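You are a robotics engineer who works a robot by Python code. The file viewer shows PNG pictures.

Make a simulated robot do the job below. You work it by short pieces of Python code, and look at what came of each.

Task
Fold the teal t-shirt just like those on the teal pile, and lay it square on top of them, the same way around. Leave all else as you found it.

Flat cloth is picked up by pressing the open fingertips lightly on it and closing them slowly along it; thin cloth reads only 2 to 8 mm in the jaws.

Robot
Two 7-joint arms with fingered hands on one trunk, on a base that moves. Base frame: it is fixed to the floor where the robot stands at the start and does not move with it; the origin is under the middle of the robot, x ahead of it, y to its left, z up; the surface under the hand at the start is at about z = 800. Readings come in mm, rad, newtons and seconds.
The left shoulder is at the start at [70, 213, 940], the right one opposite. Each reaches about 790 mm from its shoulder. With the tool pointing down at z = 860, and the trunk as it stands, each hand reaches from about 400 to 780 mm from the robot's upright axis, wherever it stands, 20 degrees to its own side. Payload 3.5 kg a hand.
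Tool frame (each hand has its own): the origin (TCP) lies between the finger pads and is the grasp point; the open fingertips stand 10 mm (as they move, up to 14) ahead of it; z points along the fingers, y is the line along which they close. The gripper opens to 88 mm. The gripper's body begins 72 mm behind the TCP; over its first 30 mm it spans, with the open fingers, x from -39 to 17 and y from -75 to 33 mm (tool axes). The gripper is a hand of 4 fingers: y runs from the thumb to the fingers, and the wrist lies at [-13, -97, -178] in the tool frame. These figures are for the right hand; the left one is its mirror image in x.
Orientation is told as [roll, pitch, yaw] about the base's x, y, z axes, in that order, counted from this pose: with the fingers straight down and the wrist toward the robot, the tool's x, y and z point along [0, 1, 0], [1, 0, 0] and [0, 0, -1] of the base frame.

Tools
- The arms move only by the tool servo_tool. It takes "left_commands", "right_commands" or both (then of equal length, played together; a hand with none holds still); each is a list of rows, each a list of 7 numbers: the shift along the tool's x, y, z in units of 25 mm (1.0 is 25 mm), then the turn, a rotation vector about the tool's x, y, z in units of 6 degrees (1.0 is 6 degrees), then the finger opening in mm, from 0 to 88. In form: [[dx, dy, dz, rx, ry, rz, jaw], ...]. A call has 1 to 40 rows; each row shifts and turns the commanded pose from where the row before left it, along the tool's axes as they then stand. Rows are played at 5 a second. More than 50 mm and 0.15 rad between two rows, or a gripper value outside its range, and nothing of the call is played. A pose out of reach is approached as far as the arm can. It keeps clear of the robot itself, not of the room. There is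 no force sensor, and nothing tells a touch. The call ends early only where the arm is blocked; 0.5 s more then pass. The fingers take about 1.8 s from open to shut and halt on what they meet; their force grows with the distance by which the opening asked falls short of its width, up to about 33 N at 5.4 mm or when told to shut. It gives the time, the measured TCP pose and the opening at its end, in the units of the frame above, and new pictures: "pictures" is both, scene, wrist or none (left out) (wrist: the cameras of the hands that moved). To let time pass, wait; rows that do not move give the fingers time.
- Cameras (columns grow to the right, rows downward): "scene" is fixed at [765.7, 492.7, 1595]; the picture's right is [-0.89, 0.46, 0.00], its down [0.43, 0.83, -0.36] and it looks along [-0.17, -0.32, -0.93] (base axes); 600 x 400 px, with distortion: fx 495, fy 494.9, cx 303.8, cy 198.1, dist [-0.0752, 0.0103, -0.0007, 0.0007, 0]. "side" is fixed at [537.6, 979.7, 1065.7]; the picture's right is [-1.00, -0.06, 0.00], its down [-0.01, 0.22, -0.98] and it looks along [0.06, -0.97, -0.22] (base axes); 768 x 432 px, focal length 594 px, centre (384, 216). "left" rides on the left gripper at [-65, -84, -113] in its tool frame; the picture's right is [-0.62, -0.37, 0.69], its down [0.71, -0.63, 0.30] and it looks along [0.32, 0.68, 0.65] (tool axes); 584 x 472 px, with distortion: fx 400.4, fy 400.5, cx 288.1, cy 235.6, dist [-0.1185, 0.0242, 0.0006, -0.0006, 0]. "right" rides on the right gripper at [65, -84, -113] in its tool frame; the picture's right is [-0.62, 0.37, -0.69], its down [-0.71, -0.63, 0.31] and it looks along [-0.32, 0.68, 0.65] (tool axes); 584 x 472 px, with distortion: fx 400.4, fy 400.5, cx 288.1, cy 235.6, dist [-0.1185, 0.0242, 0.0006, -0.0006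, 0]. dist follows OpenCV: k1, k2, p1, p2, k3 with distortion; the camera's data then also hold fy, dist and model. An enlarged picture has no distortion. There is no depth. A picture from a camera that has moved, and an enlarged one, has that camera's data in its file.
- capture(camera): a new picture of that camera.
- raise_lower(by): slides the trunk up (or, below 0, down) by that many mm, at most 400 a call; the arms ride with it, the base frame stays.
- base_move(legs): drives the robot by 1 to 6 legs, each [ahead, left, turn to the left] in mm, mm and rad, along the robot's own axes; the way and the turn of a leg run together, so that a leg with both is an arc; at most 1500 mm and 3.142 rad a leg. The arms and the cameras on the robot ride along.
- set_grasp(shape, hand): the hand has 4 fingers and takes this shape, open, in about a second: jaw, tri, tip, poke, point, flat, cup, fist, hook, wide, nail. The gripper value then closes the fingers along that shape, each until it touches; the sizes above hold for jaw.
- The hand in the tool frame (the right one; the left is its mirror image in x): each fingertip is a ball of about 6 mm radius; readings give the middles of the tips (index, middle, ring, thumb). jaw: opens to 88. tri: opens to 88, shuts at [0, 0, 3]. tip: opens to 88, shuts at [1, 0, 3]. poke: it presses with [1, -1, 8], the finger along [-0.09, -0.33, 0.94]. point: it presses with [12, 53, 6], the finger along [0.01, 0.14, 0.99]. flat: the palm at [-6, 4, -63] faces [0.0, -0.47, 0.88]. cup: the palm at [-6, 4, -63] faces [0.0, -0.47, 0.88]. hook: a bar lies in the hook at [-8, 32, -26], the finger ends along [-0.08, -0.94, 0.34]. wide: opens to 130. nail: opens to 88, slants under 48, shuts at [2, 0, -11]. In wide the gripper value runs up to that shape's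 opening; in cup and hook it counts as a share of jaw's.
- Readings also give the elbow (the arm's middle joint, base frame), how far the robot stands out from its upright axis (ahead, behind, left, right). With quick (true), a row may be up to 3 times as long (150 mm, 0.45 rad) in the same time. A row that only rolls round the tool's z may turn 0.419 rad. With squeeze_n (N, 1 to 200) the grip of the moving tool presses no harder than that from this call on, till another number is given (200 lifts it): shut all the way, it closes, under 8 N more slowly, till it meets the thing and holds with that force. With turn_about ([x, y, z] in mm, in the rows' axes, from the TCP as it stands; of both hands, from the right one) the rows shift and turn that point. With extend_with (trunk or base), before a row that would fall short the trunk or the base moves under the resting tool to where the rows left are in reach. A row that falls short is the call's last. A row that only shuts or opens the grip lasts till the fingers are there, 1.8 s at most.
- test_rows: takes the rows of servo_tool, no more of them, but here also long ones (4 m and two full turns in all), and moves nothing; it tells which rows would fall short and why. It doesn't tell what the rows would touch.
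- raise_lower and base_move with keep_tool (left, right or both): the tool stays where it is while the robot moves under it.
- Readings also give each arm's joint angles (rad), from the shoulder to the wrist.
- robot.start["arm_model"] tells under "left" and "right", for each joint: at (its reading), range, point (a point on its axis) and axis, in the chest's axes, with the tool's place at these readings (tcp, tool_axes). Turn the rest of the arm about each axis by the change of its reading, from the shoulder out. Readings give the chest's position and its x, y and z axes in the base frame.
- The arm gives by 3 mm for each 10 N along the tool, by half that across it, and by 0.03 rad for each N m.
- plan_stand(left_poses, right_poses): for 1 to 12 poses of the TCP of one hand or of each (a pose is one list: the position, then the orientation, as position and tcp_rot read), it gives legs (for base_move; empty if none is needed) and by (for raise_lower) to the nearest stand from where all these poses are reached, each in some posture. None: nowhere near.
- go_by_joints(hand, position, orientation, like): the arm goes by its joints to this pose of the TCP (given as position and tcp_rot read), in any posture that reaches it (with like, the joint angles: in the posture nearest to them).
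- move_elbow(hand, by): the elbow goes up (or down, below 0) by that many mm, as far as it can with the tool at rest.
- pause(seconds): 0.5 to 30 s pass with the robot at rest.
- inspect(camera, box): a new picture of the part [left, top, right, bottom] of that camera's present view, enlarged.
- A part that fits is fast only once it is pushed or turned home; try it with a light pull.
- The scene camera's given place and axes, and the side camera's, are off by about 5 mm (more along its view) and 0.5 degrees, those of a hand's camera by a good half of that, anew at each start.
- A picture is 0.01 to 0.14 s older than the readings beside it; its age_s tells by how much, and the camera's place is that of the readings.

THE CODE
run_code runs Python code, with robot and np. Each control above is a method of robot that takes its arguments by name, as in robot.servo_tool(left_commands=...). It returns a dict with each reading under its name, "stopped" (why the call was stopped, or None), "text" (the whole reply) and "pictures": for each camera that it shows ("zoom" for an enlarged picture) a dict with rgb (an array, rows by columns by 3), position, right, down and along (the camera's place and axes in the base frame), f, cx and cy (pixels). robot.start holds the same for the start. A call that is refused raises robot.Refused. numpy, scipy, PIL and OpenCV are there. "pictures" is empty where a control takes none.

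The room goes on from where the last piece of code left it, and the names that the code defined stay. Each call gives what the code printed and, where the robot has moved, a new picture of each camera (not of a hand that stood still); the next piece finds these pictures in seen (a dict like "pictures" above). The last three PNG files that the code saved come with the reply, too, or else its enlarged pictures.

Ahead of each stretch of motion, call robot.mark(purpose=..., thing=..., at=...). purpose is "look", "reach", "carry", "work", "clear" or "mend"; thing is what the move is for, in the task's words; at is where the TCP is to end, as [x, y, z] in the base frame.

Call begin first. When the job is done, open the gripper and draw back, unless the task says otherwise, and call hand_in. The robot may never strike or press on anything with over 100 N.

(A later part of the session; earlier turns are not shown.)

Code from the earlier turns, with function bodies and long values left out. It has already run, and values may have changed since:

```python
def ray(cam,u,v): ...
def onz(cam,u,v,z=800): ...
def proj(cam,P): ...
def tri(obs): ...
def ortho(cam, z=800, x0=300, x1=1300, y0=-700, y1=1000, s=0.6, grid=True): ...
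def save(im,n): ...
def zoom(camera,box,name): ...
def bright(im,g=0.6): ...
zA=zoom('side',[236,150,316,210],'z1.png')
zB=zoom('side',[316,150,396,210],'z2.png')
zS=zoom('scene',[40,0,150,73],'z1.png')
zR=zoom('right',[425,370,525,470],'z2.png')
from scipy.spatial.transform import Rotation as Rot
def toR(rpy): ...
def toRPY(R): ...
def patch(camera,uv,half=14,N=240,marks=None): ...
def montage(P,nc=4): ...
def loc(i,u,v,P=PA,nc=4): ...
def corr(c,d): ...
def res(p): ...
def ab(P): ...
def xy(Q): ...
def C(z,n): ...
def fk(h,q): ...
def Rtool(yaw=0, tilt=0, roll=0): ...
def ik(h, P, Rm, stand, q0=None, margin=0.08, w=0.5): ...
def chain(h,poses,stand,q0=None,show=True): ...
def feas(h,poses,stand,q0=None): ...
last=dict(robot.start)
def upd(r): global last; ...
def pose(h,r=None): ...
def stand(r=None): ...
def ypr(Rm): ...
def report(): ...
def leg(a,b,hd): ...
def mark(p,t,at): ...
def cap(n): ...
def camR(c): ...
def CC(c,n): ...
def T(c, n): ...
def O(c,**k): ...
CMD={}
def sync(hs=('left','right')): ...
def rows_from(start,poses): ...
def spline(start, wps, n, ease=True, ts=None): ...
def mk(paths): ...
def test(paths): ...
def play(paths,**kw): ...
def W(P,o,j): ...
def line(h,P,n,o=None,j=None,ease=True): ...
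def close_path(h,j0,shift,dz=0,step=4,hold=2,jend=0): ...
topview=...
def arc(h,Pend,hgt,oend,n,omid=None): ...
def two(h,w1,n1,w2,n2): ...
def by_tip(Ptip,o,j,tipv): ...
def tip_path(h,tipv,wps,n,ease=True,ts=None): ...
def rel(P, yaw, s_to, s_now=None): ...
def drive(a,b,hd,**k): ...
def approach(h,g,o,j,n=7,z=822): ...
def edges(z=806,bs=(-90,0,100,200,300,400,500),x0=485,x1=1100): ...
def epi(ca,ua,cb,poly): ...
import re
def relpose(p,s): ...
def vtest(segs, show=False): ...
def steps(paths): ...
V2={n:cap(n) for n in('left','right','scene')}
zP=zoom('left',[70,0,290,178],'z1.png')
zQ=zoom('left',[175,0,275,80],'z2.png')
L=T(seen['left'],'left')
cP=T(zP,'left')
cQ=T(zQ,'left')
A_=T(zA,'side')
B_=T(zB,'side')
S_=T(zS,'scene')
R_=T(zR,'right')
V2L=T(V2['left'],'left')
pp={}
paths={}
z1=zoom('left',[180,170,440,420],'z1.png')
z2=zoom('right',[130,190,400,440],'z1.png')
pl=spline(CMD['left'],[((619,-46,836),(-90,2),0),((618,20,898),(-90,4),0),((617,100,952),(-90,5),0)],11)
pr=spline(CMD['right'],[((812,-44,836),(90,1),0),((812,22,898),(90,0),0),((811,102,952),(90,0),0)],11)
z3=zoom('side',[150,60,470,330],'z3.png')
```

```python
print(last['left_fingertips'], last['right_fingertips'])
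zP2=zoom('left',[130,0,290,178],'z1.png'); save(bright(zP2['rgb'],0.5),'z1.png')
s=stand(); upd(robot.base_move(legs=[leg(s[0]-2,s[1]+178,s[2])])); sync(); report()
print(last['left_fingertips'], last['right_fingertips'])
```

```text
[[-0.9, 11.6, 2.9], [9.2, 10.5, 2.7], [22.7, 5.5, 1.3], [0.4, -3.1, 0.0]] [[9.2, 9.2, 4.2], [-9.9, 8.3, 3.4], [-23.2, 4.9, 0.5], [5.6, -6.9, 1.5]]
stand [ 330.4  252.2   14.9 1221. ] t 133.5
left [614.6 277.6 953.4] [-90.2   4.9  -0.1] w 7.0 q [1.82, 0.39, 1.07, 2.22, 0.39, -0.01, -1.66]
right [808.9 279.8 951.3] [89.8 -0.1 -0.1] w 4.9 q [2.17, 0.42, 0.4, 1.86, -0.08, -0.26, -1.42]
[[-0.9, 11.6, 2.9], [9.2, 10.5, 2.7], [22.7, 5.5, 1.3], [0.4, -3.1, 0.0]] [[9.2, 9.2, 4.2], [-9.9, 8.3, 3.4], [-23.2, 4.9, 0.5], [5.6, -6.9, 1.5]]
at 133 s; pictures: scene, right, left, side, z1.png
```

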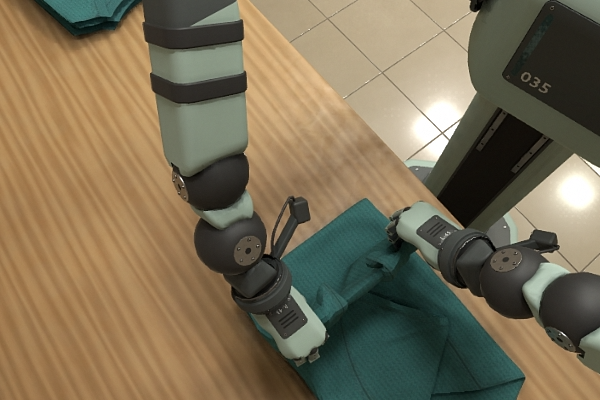

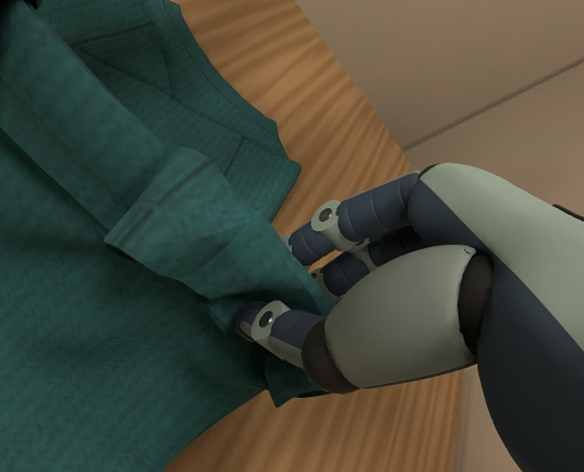

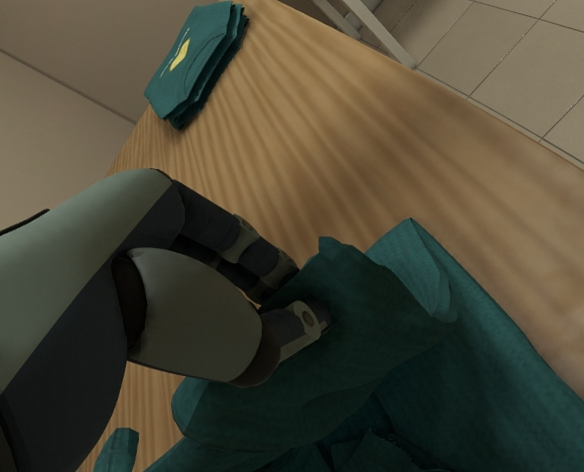

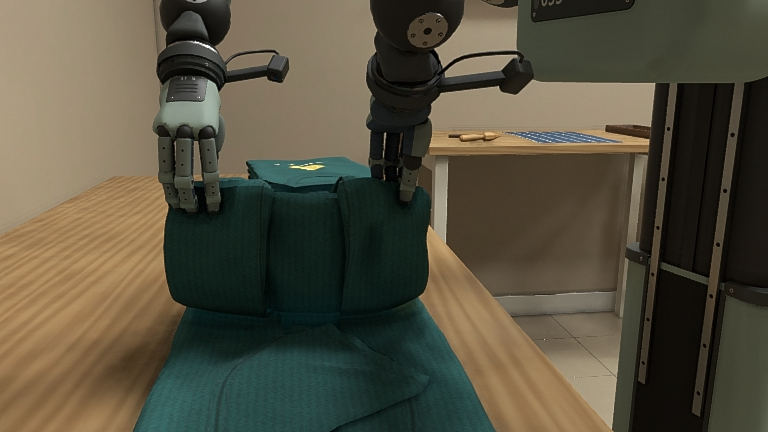

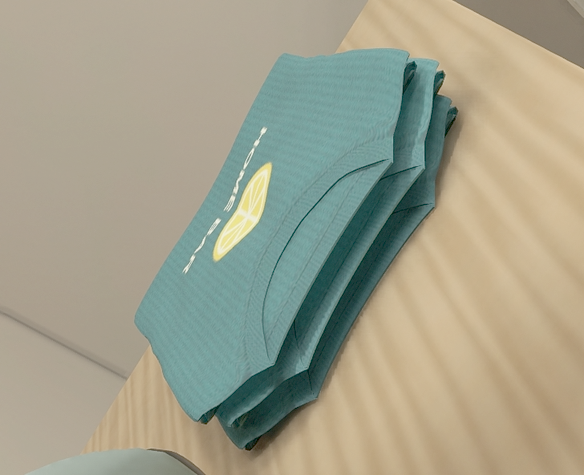

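```python
Rr=T(seen['right'],'right'); Sc=T(seen['scene'],'scene')
print('fold near',onz(Sc,365,198,812),'neck far',onz(Rr,277,122,803),'neck near',onz(Rr,178,4,803),'sh far',onz(Rr,301,166,806),'sh near',onz(Sc,524,378,808))
pl=spline(CMD['left'],[((614,352,892),(-90,8),0),((613,425,846),(-90,10),0)],11)
pr=spline(CMD['right'],[((809,354,892),(90,-3),0),((808,427,846),(90,-6),0)],11)
r=robot.test_rows(**mk({'left':pl+[W((613,455,835),(-90,10),0)],'right':pr+[W((808,457,835),(90,-6),0)]})); print(r['text'].split('\n')[0])
if 'short' not in r['text']:
    play({'left':pl,'right':pr}); topview(z=815,x0=480,x1=1000,y0=0,y1=640,s=1.4)
```

```text
fold near [581.5 162.2 812. ] neck far [788.9 571.2 803. ] neck near [632.2 567.1 803. ] sh far [840.5 550.2 806. ] sh near [580.  536.3 808. ]
every row is in reach
left at [614.  423.  846.6] off [ 1.  -2.   0.6] ypr [-89.9   9.6   0.1] w 6.9
right at [807.9 426.6 845.1] off [-0.1 -0.4 -0.9] ypr [89.9 -6.  -0.1] w 4.8
at 137 s; pictures: scene, right, left, side, o1.png
```

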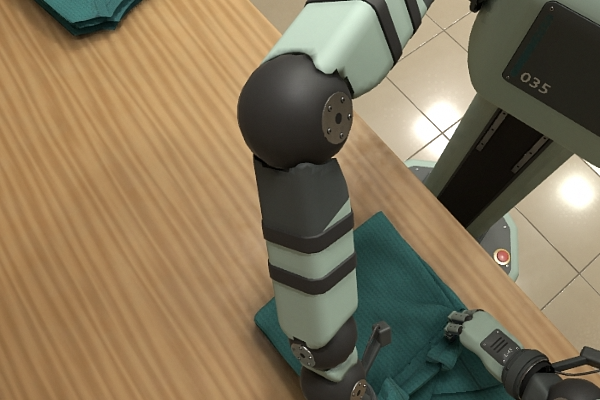

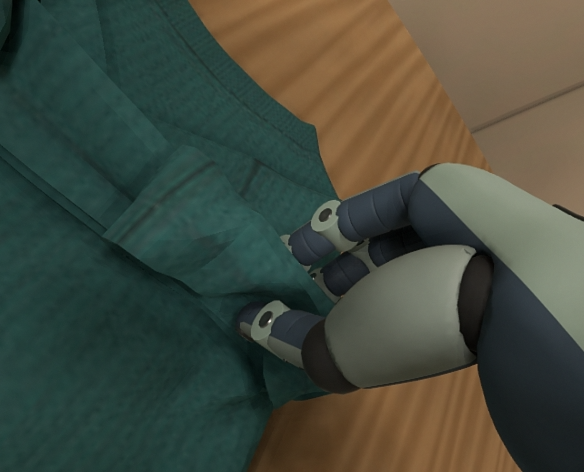

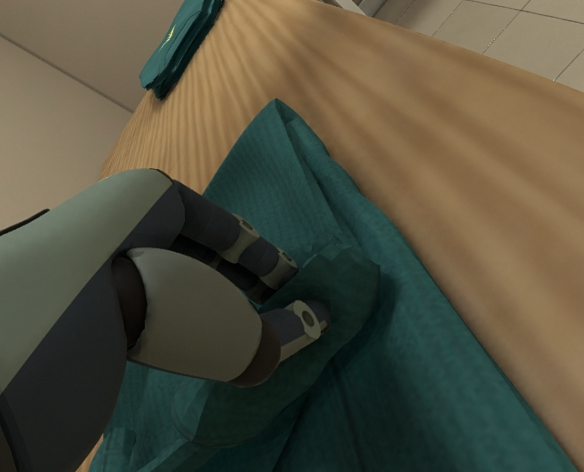

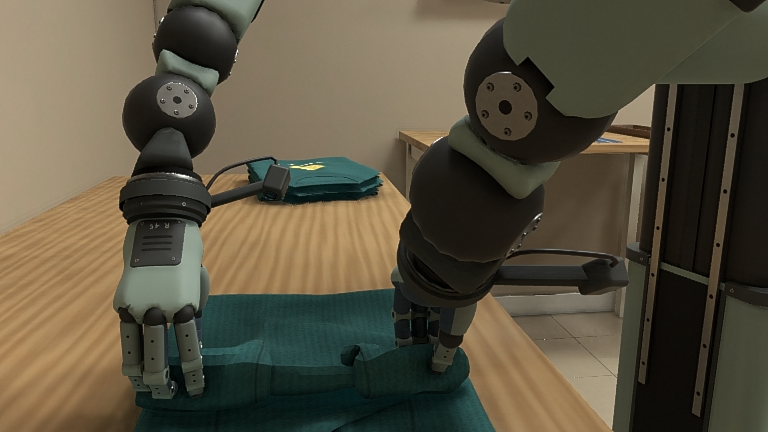

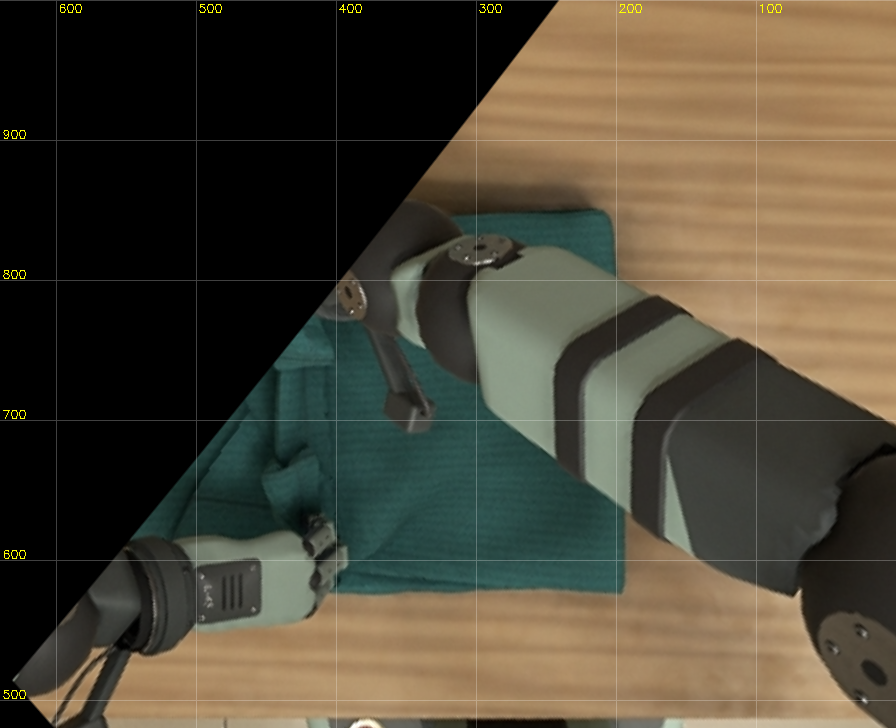

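```python
pl=line('left',(612,456,836),6,(-90,10)); pr=line('right',(807,455,836),6,(90,-6))
play({'left':pl,'right':pr}); topview(z=818,x0=480,x1=1000,y0=0,y1=640,s=1.4)
z3=zoom('side',[90,270,520,432],'z3.png'); save(bright(z3['rgb']),'z3.png')
```

```text
left at [612.8 454.8 835. ] off [ 0.8 -1.2 -1. ] ypr [-90.1   9.6   0.1] w 6.9
right at [808.4 454.8 836.3] off [ 1.4 -0.2  0.3] ypr [89.9 -6.1 -0.1] w 4.8
at 139 s; pictures: scene, right, left, side, o1.png, z3.png
```

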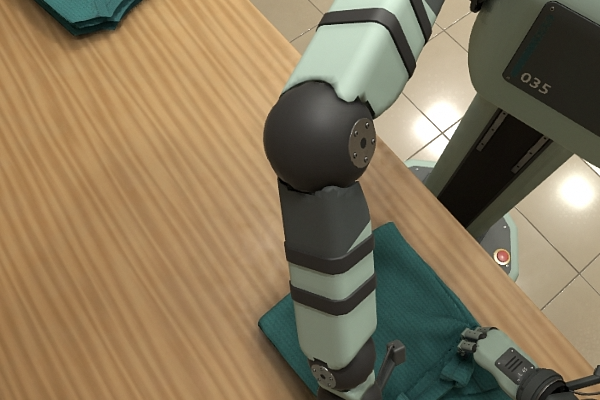

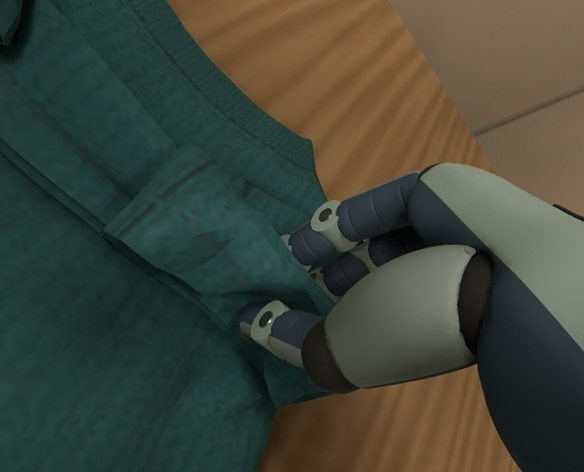

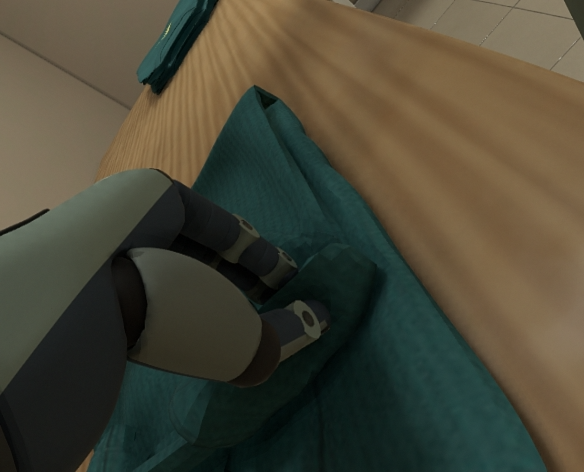

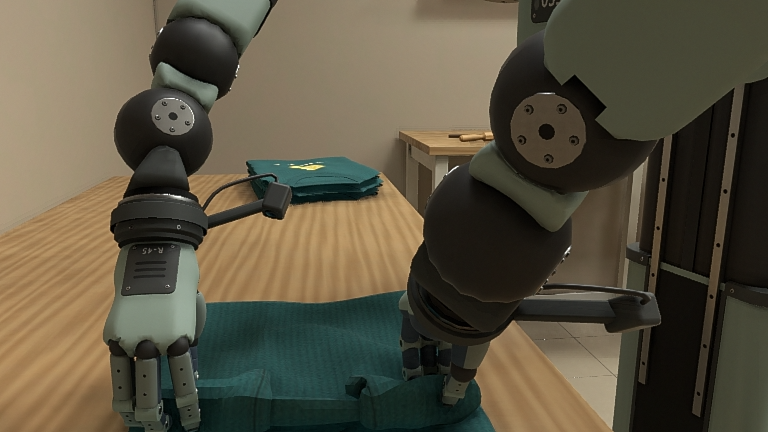

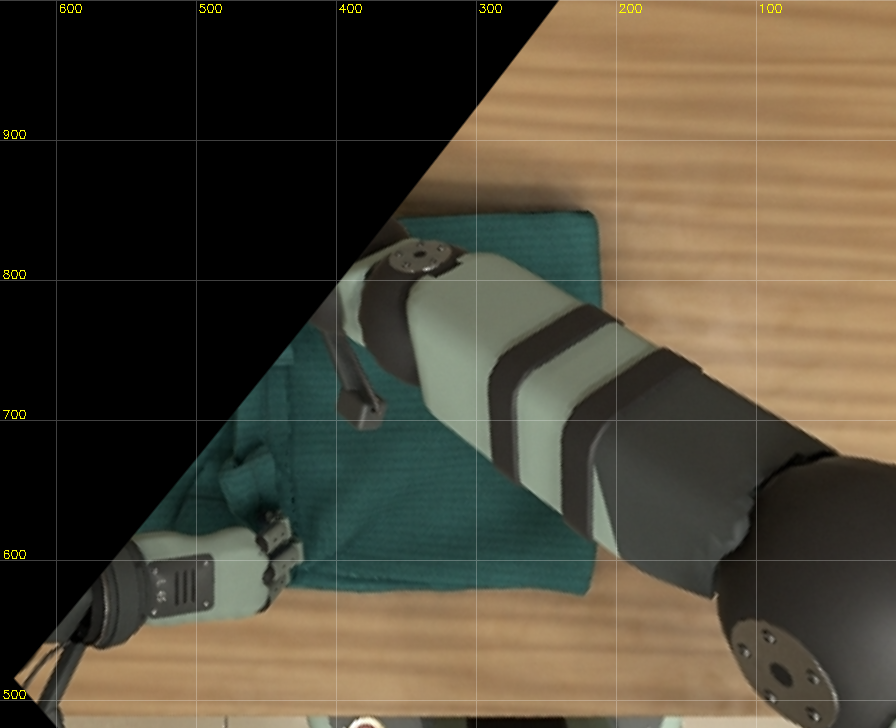

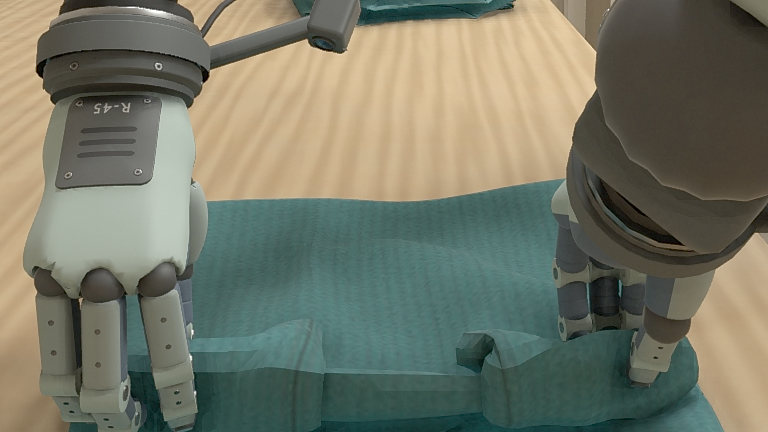

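```python
PL=CMD['left'][0]; PR=CMD['right'][0]
pl=[W(PL+[0,d,dz],(-90,t),j) for d,dz,t,j in [(0,0,9,16),(1,1,7,28),(1,4,3,40),(0,8,-1,52),(-2,11,-5,60),(-4,13,-8,60),(-5,14,-10,60),(-5,14,-10,60)]]
pr=[W(PR+[0,d,dz],(90,t),j) for d,dz,t,j in [(0,0,-5,16),(1,1,-2,28),(1,4,2,40),(0,8,7,52),(-2,13,13,60),(-5,17,19,60),(-7,20,24,60),(-8,21,25,60)]]
r=robot.test_rows(**mk({'left':pl,'right':pr})); print(r['text'])
if 'short' not in r['text']:
    mark('clear','teal t-shirt, hem',pl[-1][0])
    play({'left':pl,'right':pr}); topview(z=822,x0=480,x1=1000,y0=100,y1=640,s=1.4)
    z3=zoom('side',[90,270,520,432],'z3.png'); save(bright(z3['rgb']),'z3.png')
    save(bright(np.hstack([cap('left')['rgb'],cap('right')['rgb']]),0.5),'v1.png')
```

```text
every row is in reach
left fingertips at the last pose, as now bent (base frame): [[514.0, 550.0, 844.0], [524.0, 554.0, 844.0], [536.0, 561.0, 847.0], [512.0, 564.0, 850.0]]
right fingertips at the last pose, as now bent (base frame): [[693.0, 603.0, 859.0], [712.0, 606.0, 858.0], [726.0, 605.0, 860.0], [700.0, 590.0, 853.0]]
left at [613.4 449.6 849.3] off [ 1.4 -1.4 -0.7] ypr [-89.9  -9.7   0.1] w 58.7
right at [807.9 445.1 859. ] off [ 0.9 -1.9  2. ] ypr [89.8 25.  -0.1] w 61.4
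at 141 s; pictures: scene, right, left, side, o1.png, z3.png, v1.png
```

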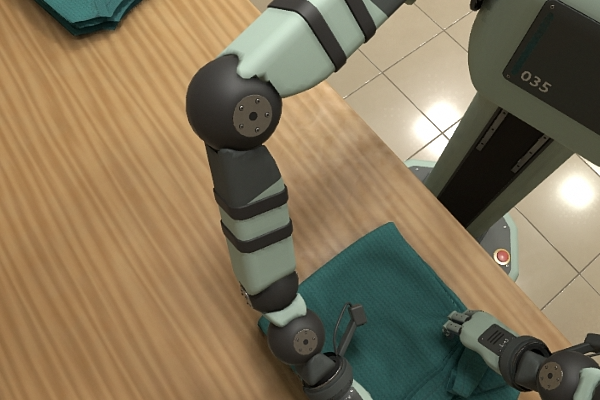

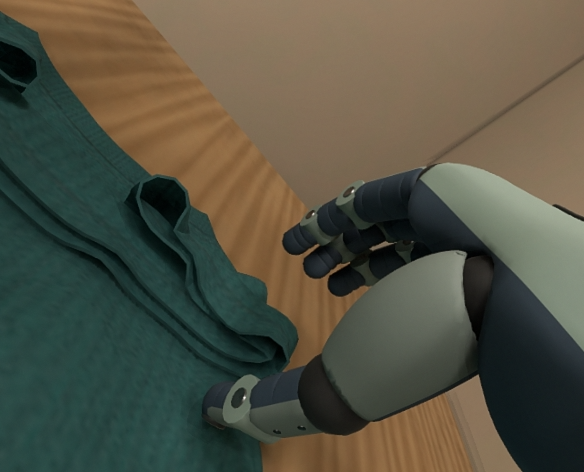

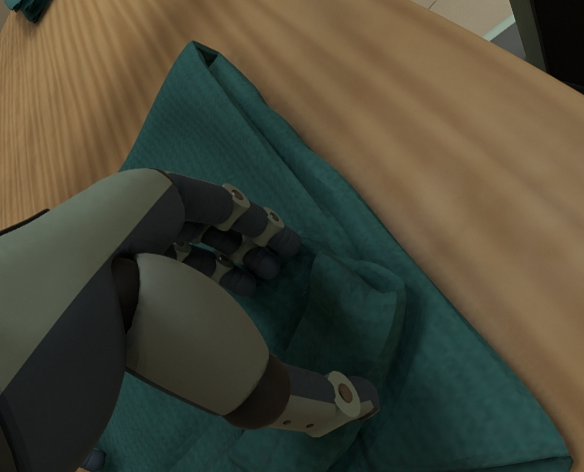

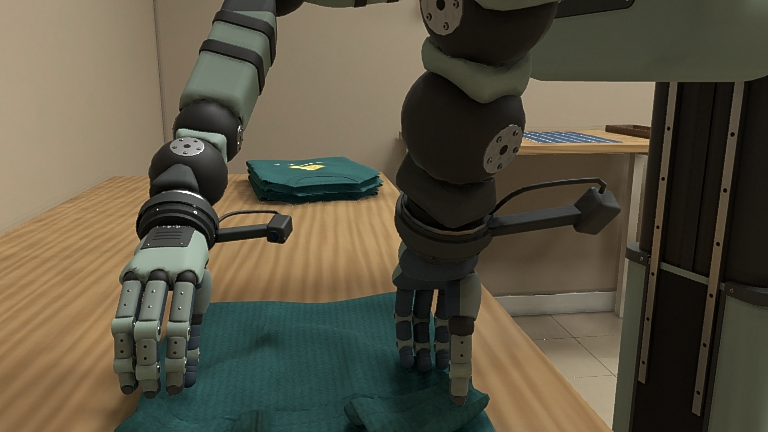

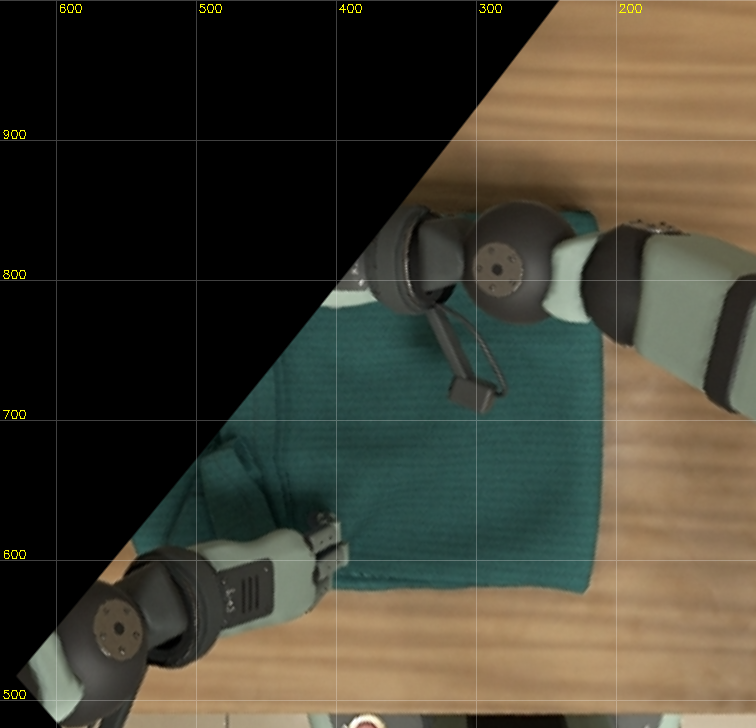

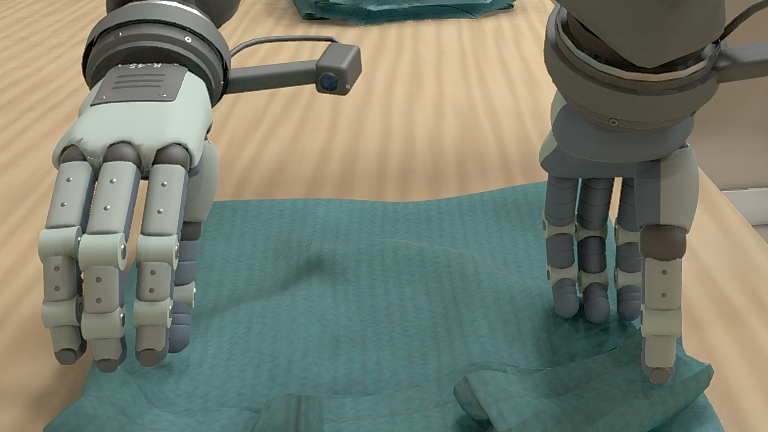

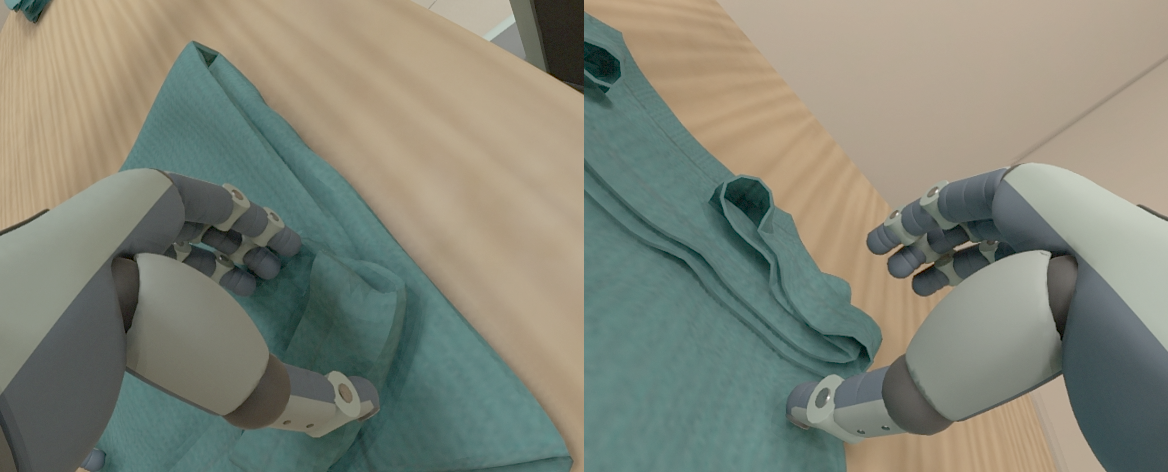

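```python
zs=zoom('scene',[400,310,535,400],'z1.png'); save(bright(zs['rgb'],0.5),'z1.png')
zr=zoom('right',[0,140,320,400],'z2.png'); save(bright(zr['rgb'],0.45),'z2.png')
zl=zoom('left',[200,220,460,472],'z3.png'); save(bright(zl['rgb'],0.45),'z3.png')
```

```text
at 141 s; pictures: z1.png, z2.png, z3.png
```

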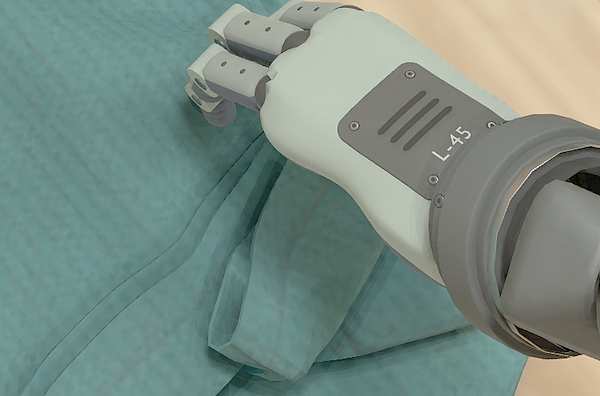

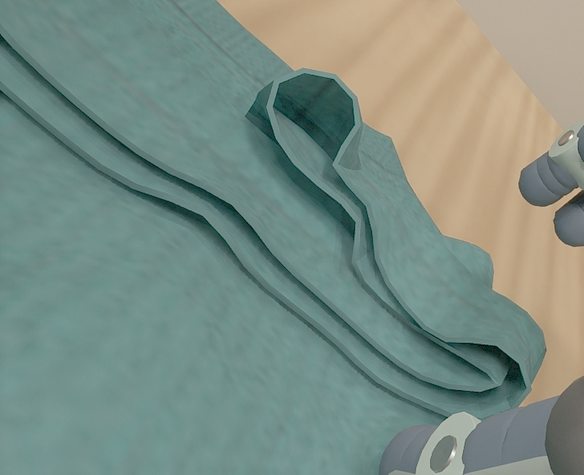

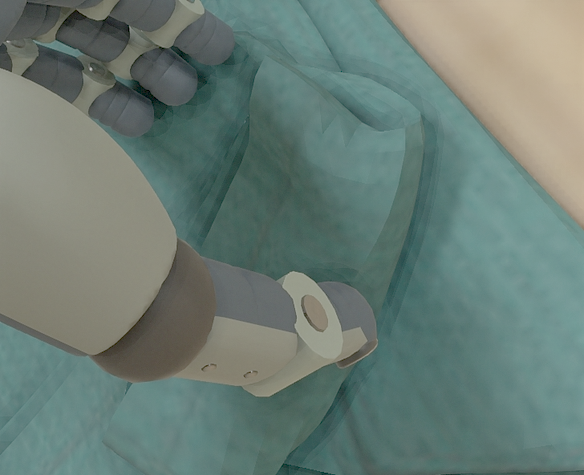

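```python
cs_=T(zs,'scene'); cr_=T(zr,'right'); cl_c=T(zl,'left')
poly=[(20,392),(65,325),(130,280),(180,238),(205,195),(262,135)]
for ua in [(0,97),(30,120),(60,143)]: print(ua,epi(cr_,ua,cs_,poly))
for ua in [(225,150),(240,115)]: print('L',ua,epi(cl_c,ua,cs_,poly+[(290,100)]))
for z in(816,820,824): print(z,[onz(cr_,*u,z) for u in [(0,97),(130,190),(200,215),(350,365),(440,415)]])
print([onz(cs_,*u,820) for u in poly])
print('near corner',onz(cl_c,262,60,828),'crease',onz(cl_c,420,115,822),onz(cl_c,385,280,822))
```

```text
(0, 97) (array([712.3, 436.9, 816.8]), 0.05394640826992682)
(30, 120) (array([718.4, 436.1, 818.1]), 0.23198535183906382)
(60, 143) (array([725. , 436.2, 818.5]), 0.19417514419594034)
L (225, 150) (array([629.3, 431.6, 827.1]), 0.031141572101663434)
L (240, 115) (array([618.3, 429.8, 830.7]), 0.07208702939114688)
816 [array([712.1, 437.8, 816. ]), array([738.9, 441.6, 816. ]), array([752.1, 449.7, 816. ]), array([800.1, 445.5, 816. ]), array([830.2, 453.5, 816. ])]
820 [array([713.3, 433.6, 820. ]), array([739. , 437.2, 820. ]), array([751.7, 445. , 820. ]), array([797.9, 440.9, 820. ]), array([826.9, 448.7, 820. ])]
824 [array([714.4, 429.3, 824. ]), array([739.2, 432.8, 824. ]), array([751.3, 440.3, 824. ]), array([795.8, 436.4, 824. ]), array([823.6, 443.8, 824. ])]
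[array([749.8, 441.7, 820. ]), array([722.7, 435.3, 820. ]), array([694.4, 438.6, 820. ]), array([670.7, 439.4, 820. ]), array([653.4, 434.4, 820. ]), array([622.6, 432.2, 820. ])]
near corner [605.8 422.  828. ] crease [585.6 458.4 822. ] [615.8 480.  822. ]
at 141 s; pictures: none, as the robot has not moved
```

```python
fvl=(2,36,3.0); tvr=(0,-36,2.0)
pl=tip_path('left',fvl,[((624,416,830),(-90,-10),60),((627,432,828),(-90,-10),60),((628,480,827.5),(-90,-10),60),((628,535,826),(-90,-10),60)],18,ts=np.array([0,.15,.28,.62,1]))
pr=tip_path('right',tvr,[((800,420,828),(90,25),60),((798,436,826),(90,25),60),((798,484,826),(90,25),60),((798,539,825),(90,25),60)],18,ts=np.array([0,.15,.28,.62,1]))
r=robot.test_rows(**mk({'left':pl,'right':pr})); print(r['text'].split('\n')[0])
if 'short' not in r['text']:
    mark('work','teal t-shirt, smooth the hem',pl[-1][0])
    play({'left':pl,'right':pr}); topview(z=820,x0=480,x1=1000,y0=100,y1=640,s=1.4)
    save(bright(np.hstack([cap('left')['rgb'],cap('right')['rgb']]),0.5),'v1.png')
```

```text
every row is in reach
left at [626.  567.9 835.5] off [ 0.  -2.   0.3] ypr [-89.8  -9.7   0.1] w 58.7
right at [798.6 569.8 841.5] off [ 0.6 -0.9 -0.5] ypr [89.9 24.9  0.1] w 61.8
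at 145 s; pictures: scene, right, left, side, o1.png, v1.png
```

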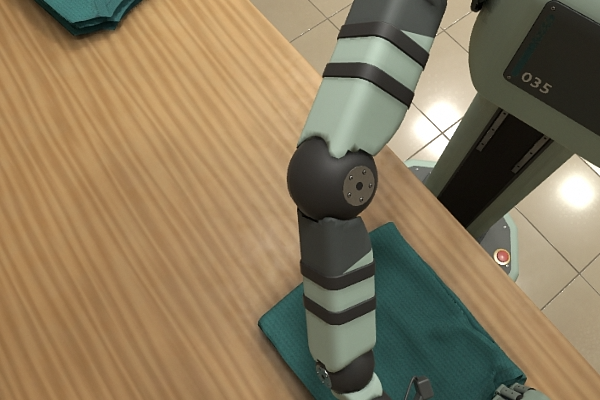

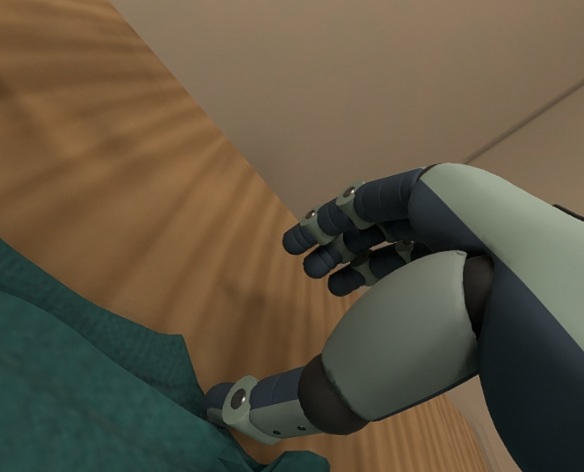

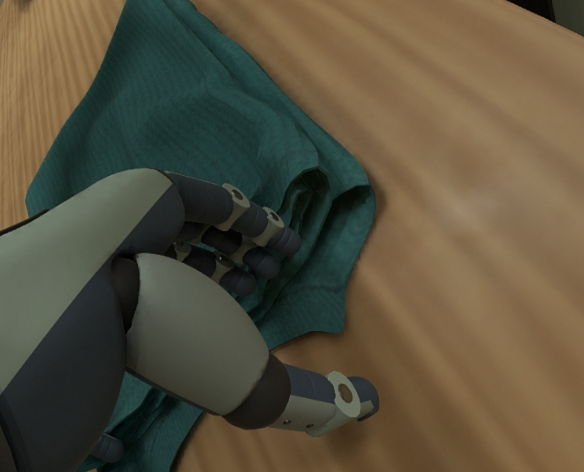

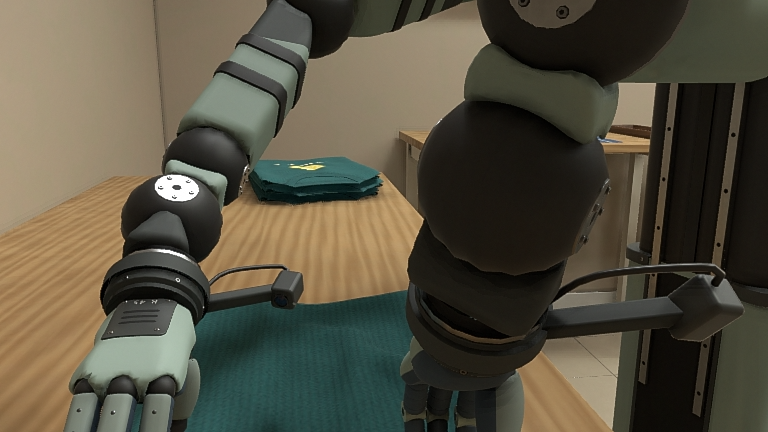

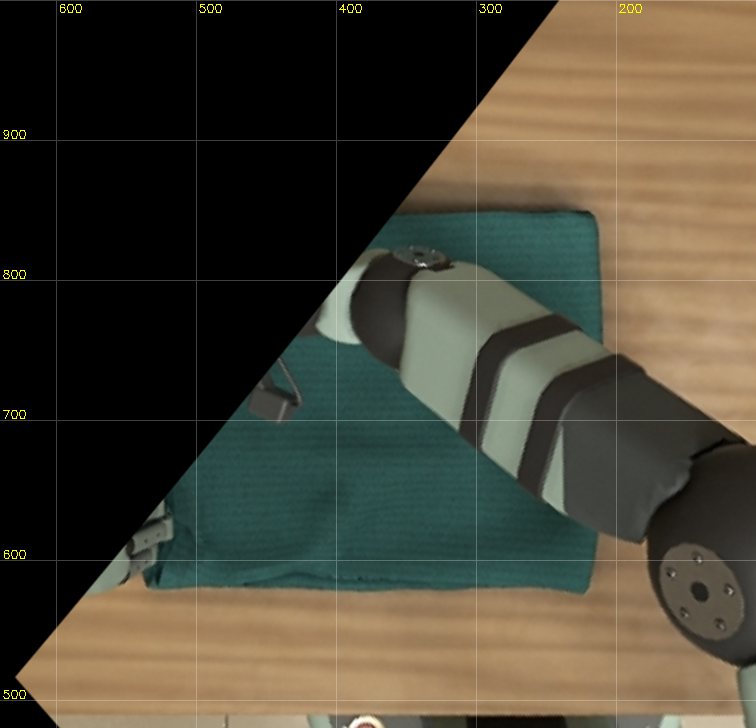

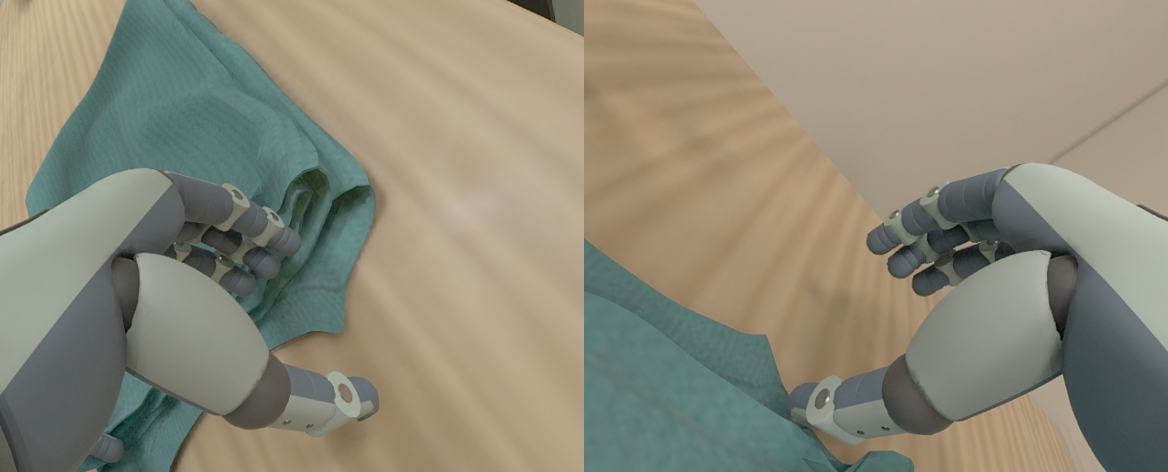

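```python
def pair(c,yaw,tilt,z,j=0,half=93,toe=5):
    u=np.array([-np.sin(np.radians(yaw)),np.cos(np.radians(yaw))])  # to the left of the heading
    c=np.array(c,float)
    return W((*(c+u*half),z),(yaw-toe,tilt),j), W((*(c-u*half),z),(yaw+toe,tilt),j)
def seg(s,lst):
    P=[pair(*x) for x in lst]; return (s,[p[0] for p in P],[p[1] for p in P])
def front(s,r,z,t=10): return ((s[0]+r*np.cos(np.radians(s[2])),s[1]+r*np.sin(np.radians(s[2]))),s[2],t,z)
def pre(s):
    sn=stand(); return (sn,[W((660,640,900),(-70,-5),44),W((720,560,920),(-20,0),44)],[W((800,500,900),(80,10),44),W((820,330,920),(50,10),44)])
for s in [(330,-130,50),(330,-90,45),(330,-60,40),(330,-100,55),(320,-150,60)]:
    lst=[front(s,480,920),((715,225),90,10,880),((715,225),90,10,811),((715,245),90,10,811),((715,255),90,15,950),((700,255),80,25,1100),((660,235),65,30,1200),front(s,470,1230,30)]
    print(s,vtest([pre(s),seg(s,lst)]))
```

```text
(330, -130, 50) left hand would fall short: row 4, 5, 7, 8, 9 (row 4: joint 2, 5 at its end (1 is at the shoulder); short by 4.0 mm and 0.017 rad)
(330, -90, 45) left hand would fall short: row 4, 5, 6, 7, 8, 9, 10 (row 4: joint 2, 5 at its end (1 is at the shoulder); short by 14.0 mm and 0.122 rad)
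(330, -60, 40) left hand would fall short: row 4, 5, 6, 7, 8, 9, 10 (row 4: the arm would meet the robot's body; short by 22.0 mm and 0.175 rad)
(330, -100, 55) left hand would fall short: row 4, 5, 6, 7, 8, 9 (row 4: the arm would meet the robot's body; short by 37.0 mm and 0.14 rad)
(320, -150, 60) left hand would fall short: row 4, 5, 6, 7, 8, 9 (row 4: joint 2, 5 at its end (1 is at the shoulder); short by 21.0 mm and 0.07 rad)
at 145 s; pictures: scene, side
```

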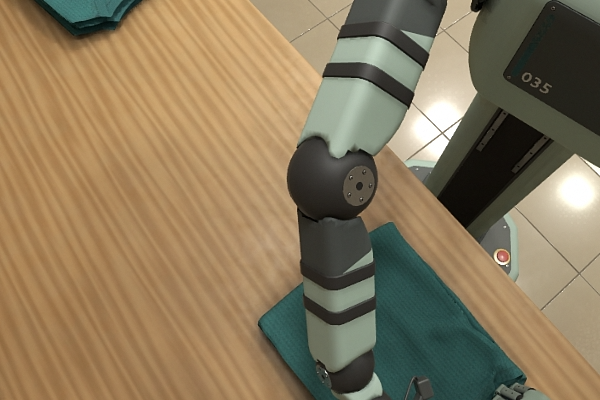

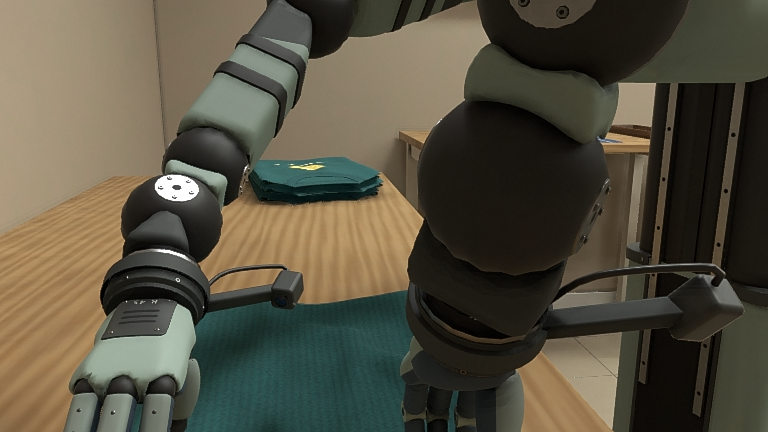

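```python
for s in [(330,-170,50),(330,-190,55),(330,-210,60),(340,-200,55),(330,-170,45),(340,-230,65)]:
    lst=[front(s,500,920),((715,225),90,10,880,0,93,8),((715,225),90,10,811,0,93,8),((715,245),90,10,811,0,93,8),((712,270),88,12,950,0,93,8),((690,285),78,18,1100,0,93,8),((650,280),66,22,1200,0,93,8),front(s,530,1230,25)]
    print(s,vtest([pre(s),seg(s,lst)]))
```

```text
(330, -170, 50) every row is in reach
(330, -190, 55) every row is in reach
(330, -210, 60) every row is in reach
(340, -200, 55) every row is in reach
(330, -170, 45) every row is in reach
(340, -230, 65) every row is in reach
at 145 s; pictures: scene, side
```

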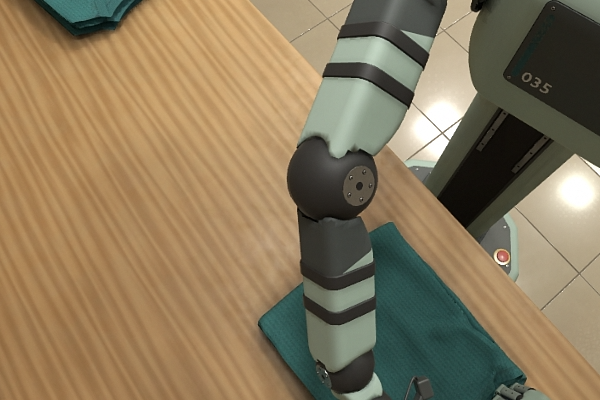

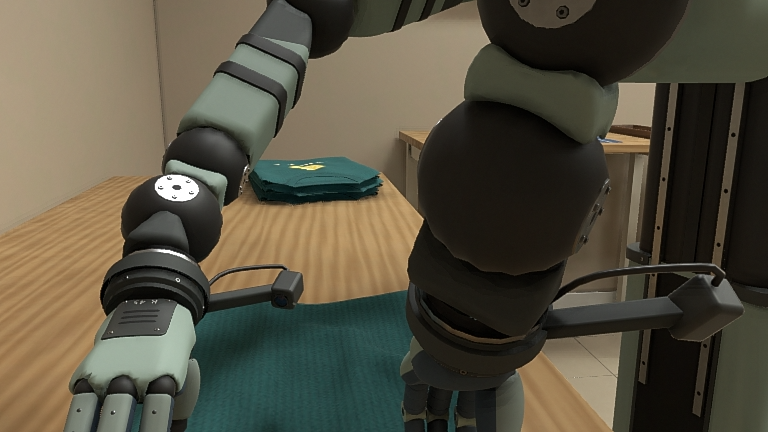

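```python
PA_=11.5; vv=np.array([-np.sin(np.radians(PA_)),np.cos(np.radians(PA_))]); uu=np.array([vv[1],-vv[0]]); N0=np.array([660,-435.]); YP=-90+PA_
def lay(x,t,z=None): return (N0-vv*x,YP,t,z if z else max(885,850+330-15-x),0,93,8)
s5=(330,-185,53)
pick=seg(s5,[front(s5,500,920),((715,235),90,10,811,0,93,8),((712,270),88,12,950,0,93,8),((690,285),78,18,1100,0,93,8),((650,280),66,22,1200,0,93,8),front(s5,530,1230,25)])
xs=[-15,40,100,160,220,270,330]; tl=[22,20,15,10,5,0,0]
for s in [(330,40,-55),(330,0,-55),(330,-40,-55),(330,-40,-45),(330,-100,-45),(330,-160,-50),(330,-220,-50),(330,-280,-55),(330,-320,-50)]:
    print(s,re.sub(r'\(row[^|]*','',vtest([pre(s5),pick,seg(s,[lay(x,t) for x,t in zip(xs,tl)])])))
print('rows 9..15 are x =',xs)
```

```text
(330, 40, -55) left hand would fall short: row 12, 13, 14, 15 | right hand would fall short: row 14, 15 
(330, 0, -55) left hand would fall short: row 13, 14, 15 | right hand would fall short: row 14, 15 
(330, -40, -55) left hand would fall short: row 13, 14, 15 | right hand would fall short: row 15 
(330, -40, -45) left hand would fall short: row 13, 14, 15 | right hand would fall short: row 15 
(330, -100, -45) left hand would fall short: row 13, 14, 15 
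(330, -160, -50) left hand would fall short: row 14, 15 | right hand would fall short: row 9, 10 
(330, -220, -50) left hand would fall short: row 15 | right hand would fall short: row 9, 10, 11, 12, 13, 14, 15 
(330, -280, -55) left hand would fall short: row 9, 10 | right hand would fall short: row 9, 10, 11, 12, 13, 14, 15 
(330, -320, -50) left hand would fall short: row 9, 10 | right hand would fall short: row 9, 10, 11, 12, 13, 14, 15 
rows 9..15 are x = [-15, 40, 100, 160, 220, 270, 330]
at 145 s; pictures: scene, side
```

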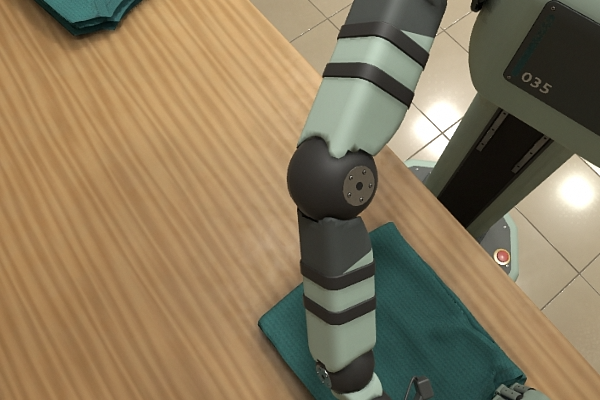

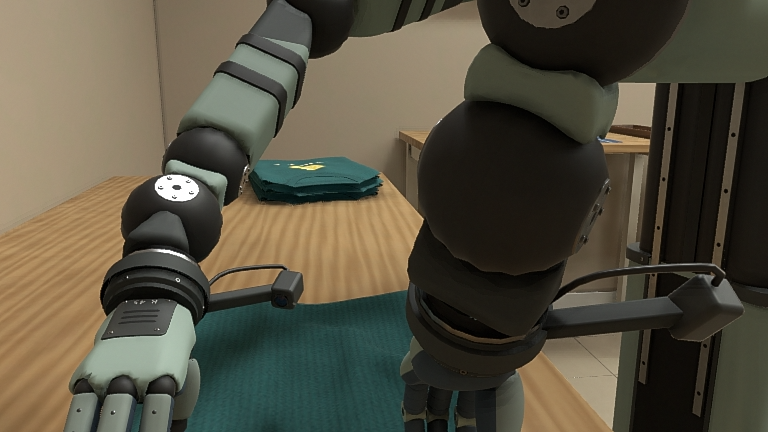

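```python
for sa,sb,xm in [((330,-110,-48),(330,-255,-48),190),((330,-120,-50),(330,-265,-52),200),((340,-120,-48),(340,-250,-50),200),((340,-120,-52),(340,-260,-56),205)]:
    A=seg(sa,[lay(-15,22),lay(60,18),lay(130,14),lay(xm,10)]); B=seg(sb,[lay(xm,10),lay(260,5),lay(330,0),lay(350,0)])
    print(sa,sb,xm,vtest([pre(s5),pick,A,B]))
```

```text
(330, -110, -48) (330, -255, -48) 190 left hand would fall short: row 16 (row 16: the arm is stretched; short by 10.0 mm and 0.0 rad)
(330, -120, -50) (330, -265, -52) 200 every row is in reach
(340, -120, -48) (340, -250, -50) 200 every row is in reach
(340, -120, -52) (340, -260, -56) 205 every row is in reach
at 145 s; pictures: scene, side
```

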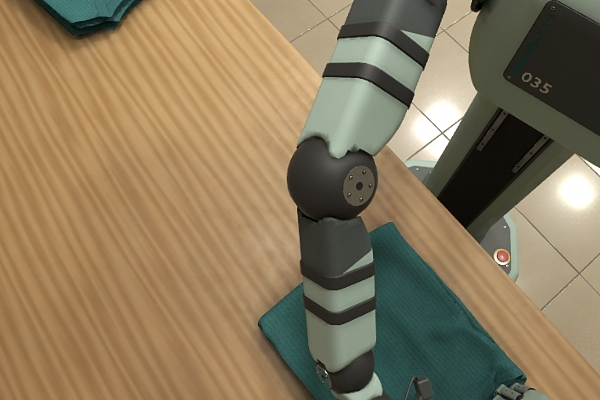

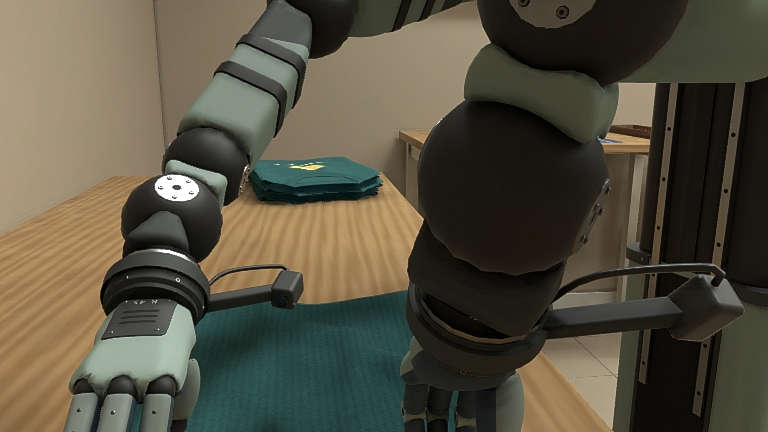

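```python
Sd=T(seen['side'],'side')
for uv in [(625,255),(615,420)]:
    o,r_=ray(Sd,*uv); print([o+r_*(b-o[1])/r_[1] for b in (130,160)])
pl=spline(CMD['left'],[((627,588,836),(-90,-10),60),((650,612,875),(-84,-8),56),((690,610,925),(-70,-5),52)],10)
pr=spline(CMD['right'],[((798,585,845),(90,25),60),((803,570,890),(88,18),56),((815,440,935),(80,8),52)],10,ts=np.array([0,.18,.45,1]))
steps({'left':pl,'right':pr})
r=robot.test_rows(**mk({'left':pl,'right':pr})); print(r['text'].split('\n')[0])
if 'short' not in r['text']:
    mark('clear','teal t-shirt, hem',pl[-1][0])
    play({'left':pl,'right':pr}); topview(z=820,x0=480,x1=1000,y0=100,y1=640,s=1.4)
    save(bright(np.hstack([cap('left')['rgb'],cap('right')['rgb']]),0.5),'v1.png')
```

```text
[array([282.9, 130. , 837.7]), array([301. , 160. , 847.2])]
[array([272.2, 130. , 586.3]), array([290.8, 160. , 606.2])]
left max mm 20 rad 0.058
right max mm 35 rad 0.070
every row is in reach
left at [690.2 609.2 925.5] off [ 0.2 -0.8  0.5] ypr [-70.   -4.9   0.3] w 52.2
right at [815.8 437.9 936.6] off [ 0.8 -2.1  1.6] ypr [80.1  8.   0.1] w 52.8
at 147 s; pictures: scene, right, left, side, o1.png, v1.png
```

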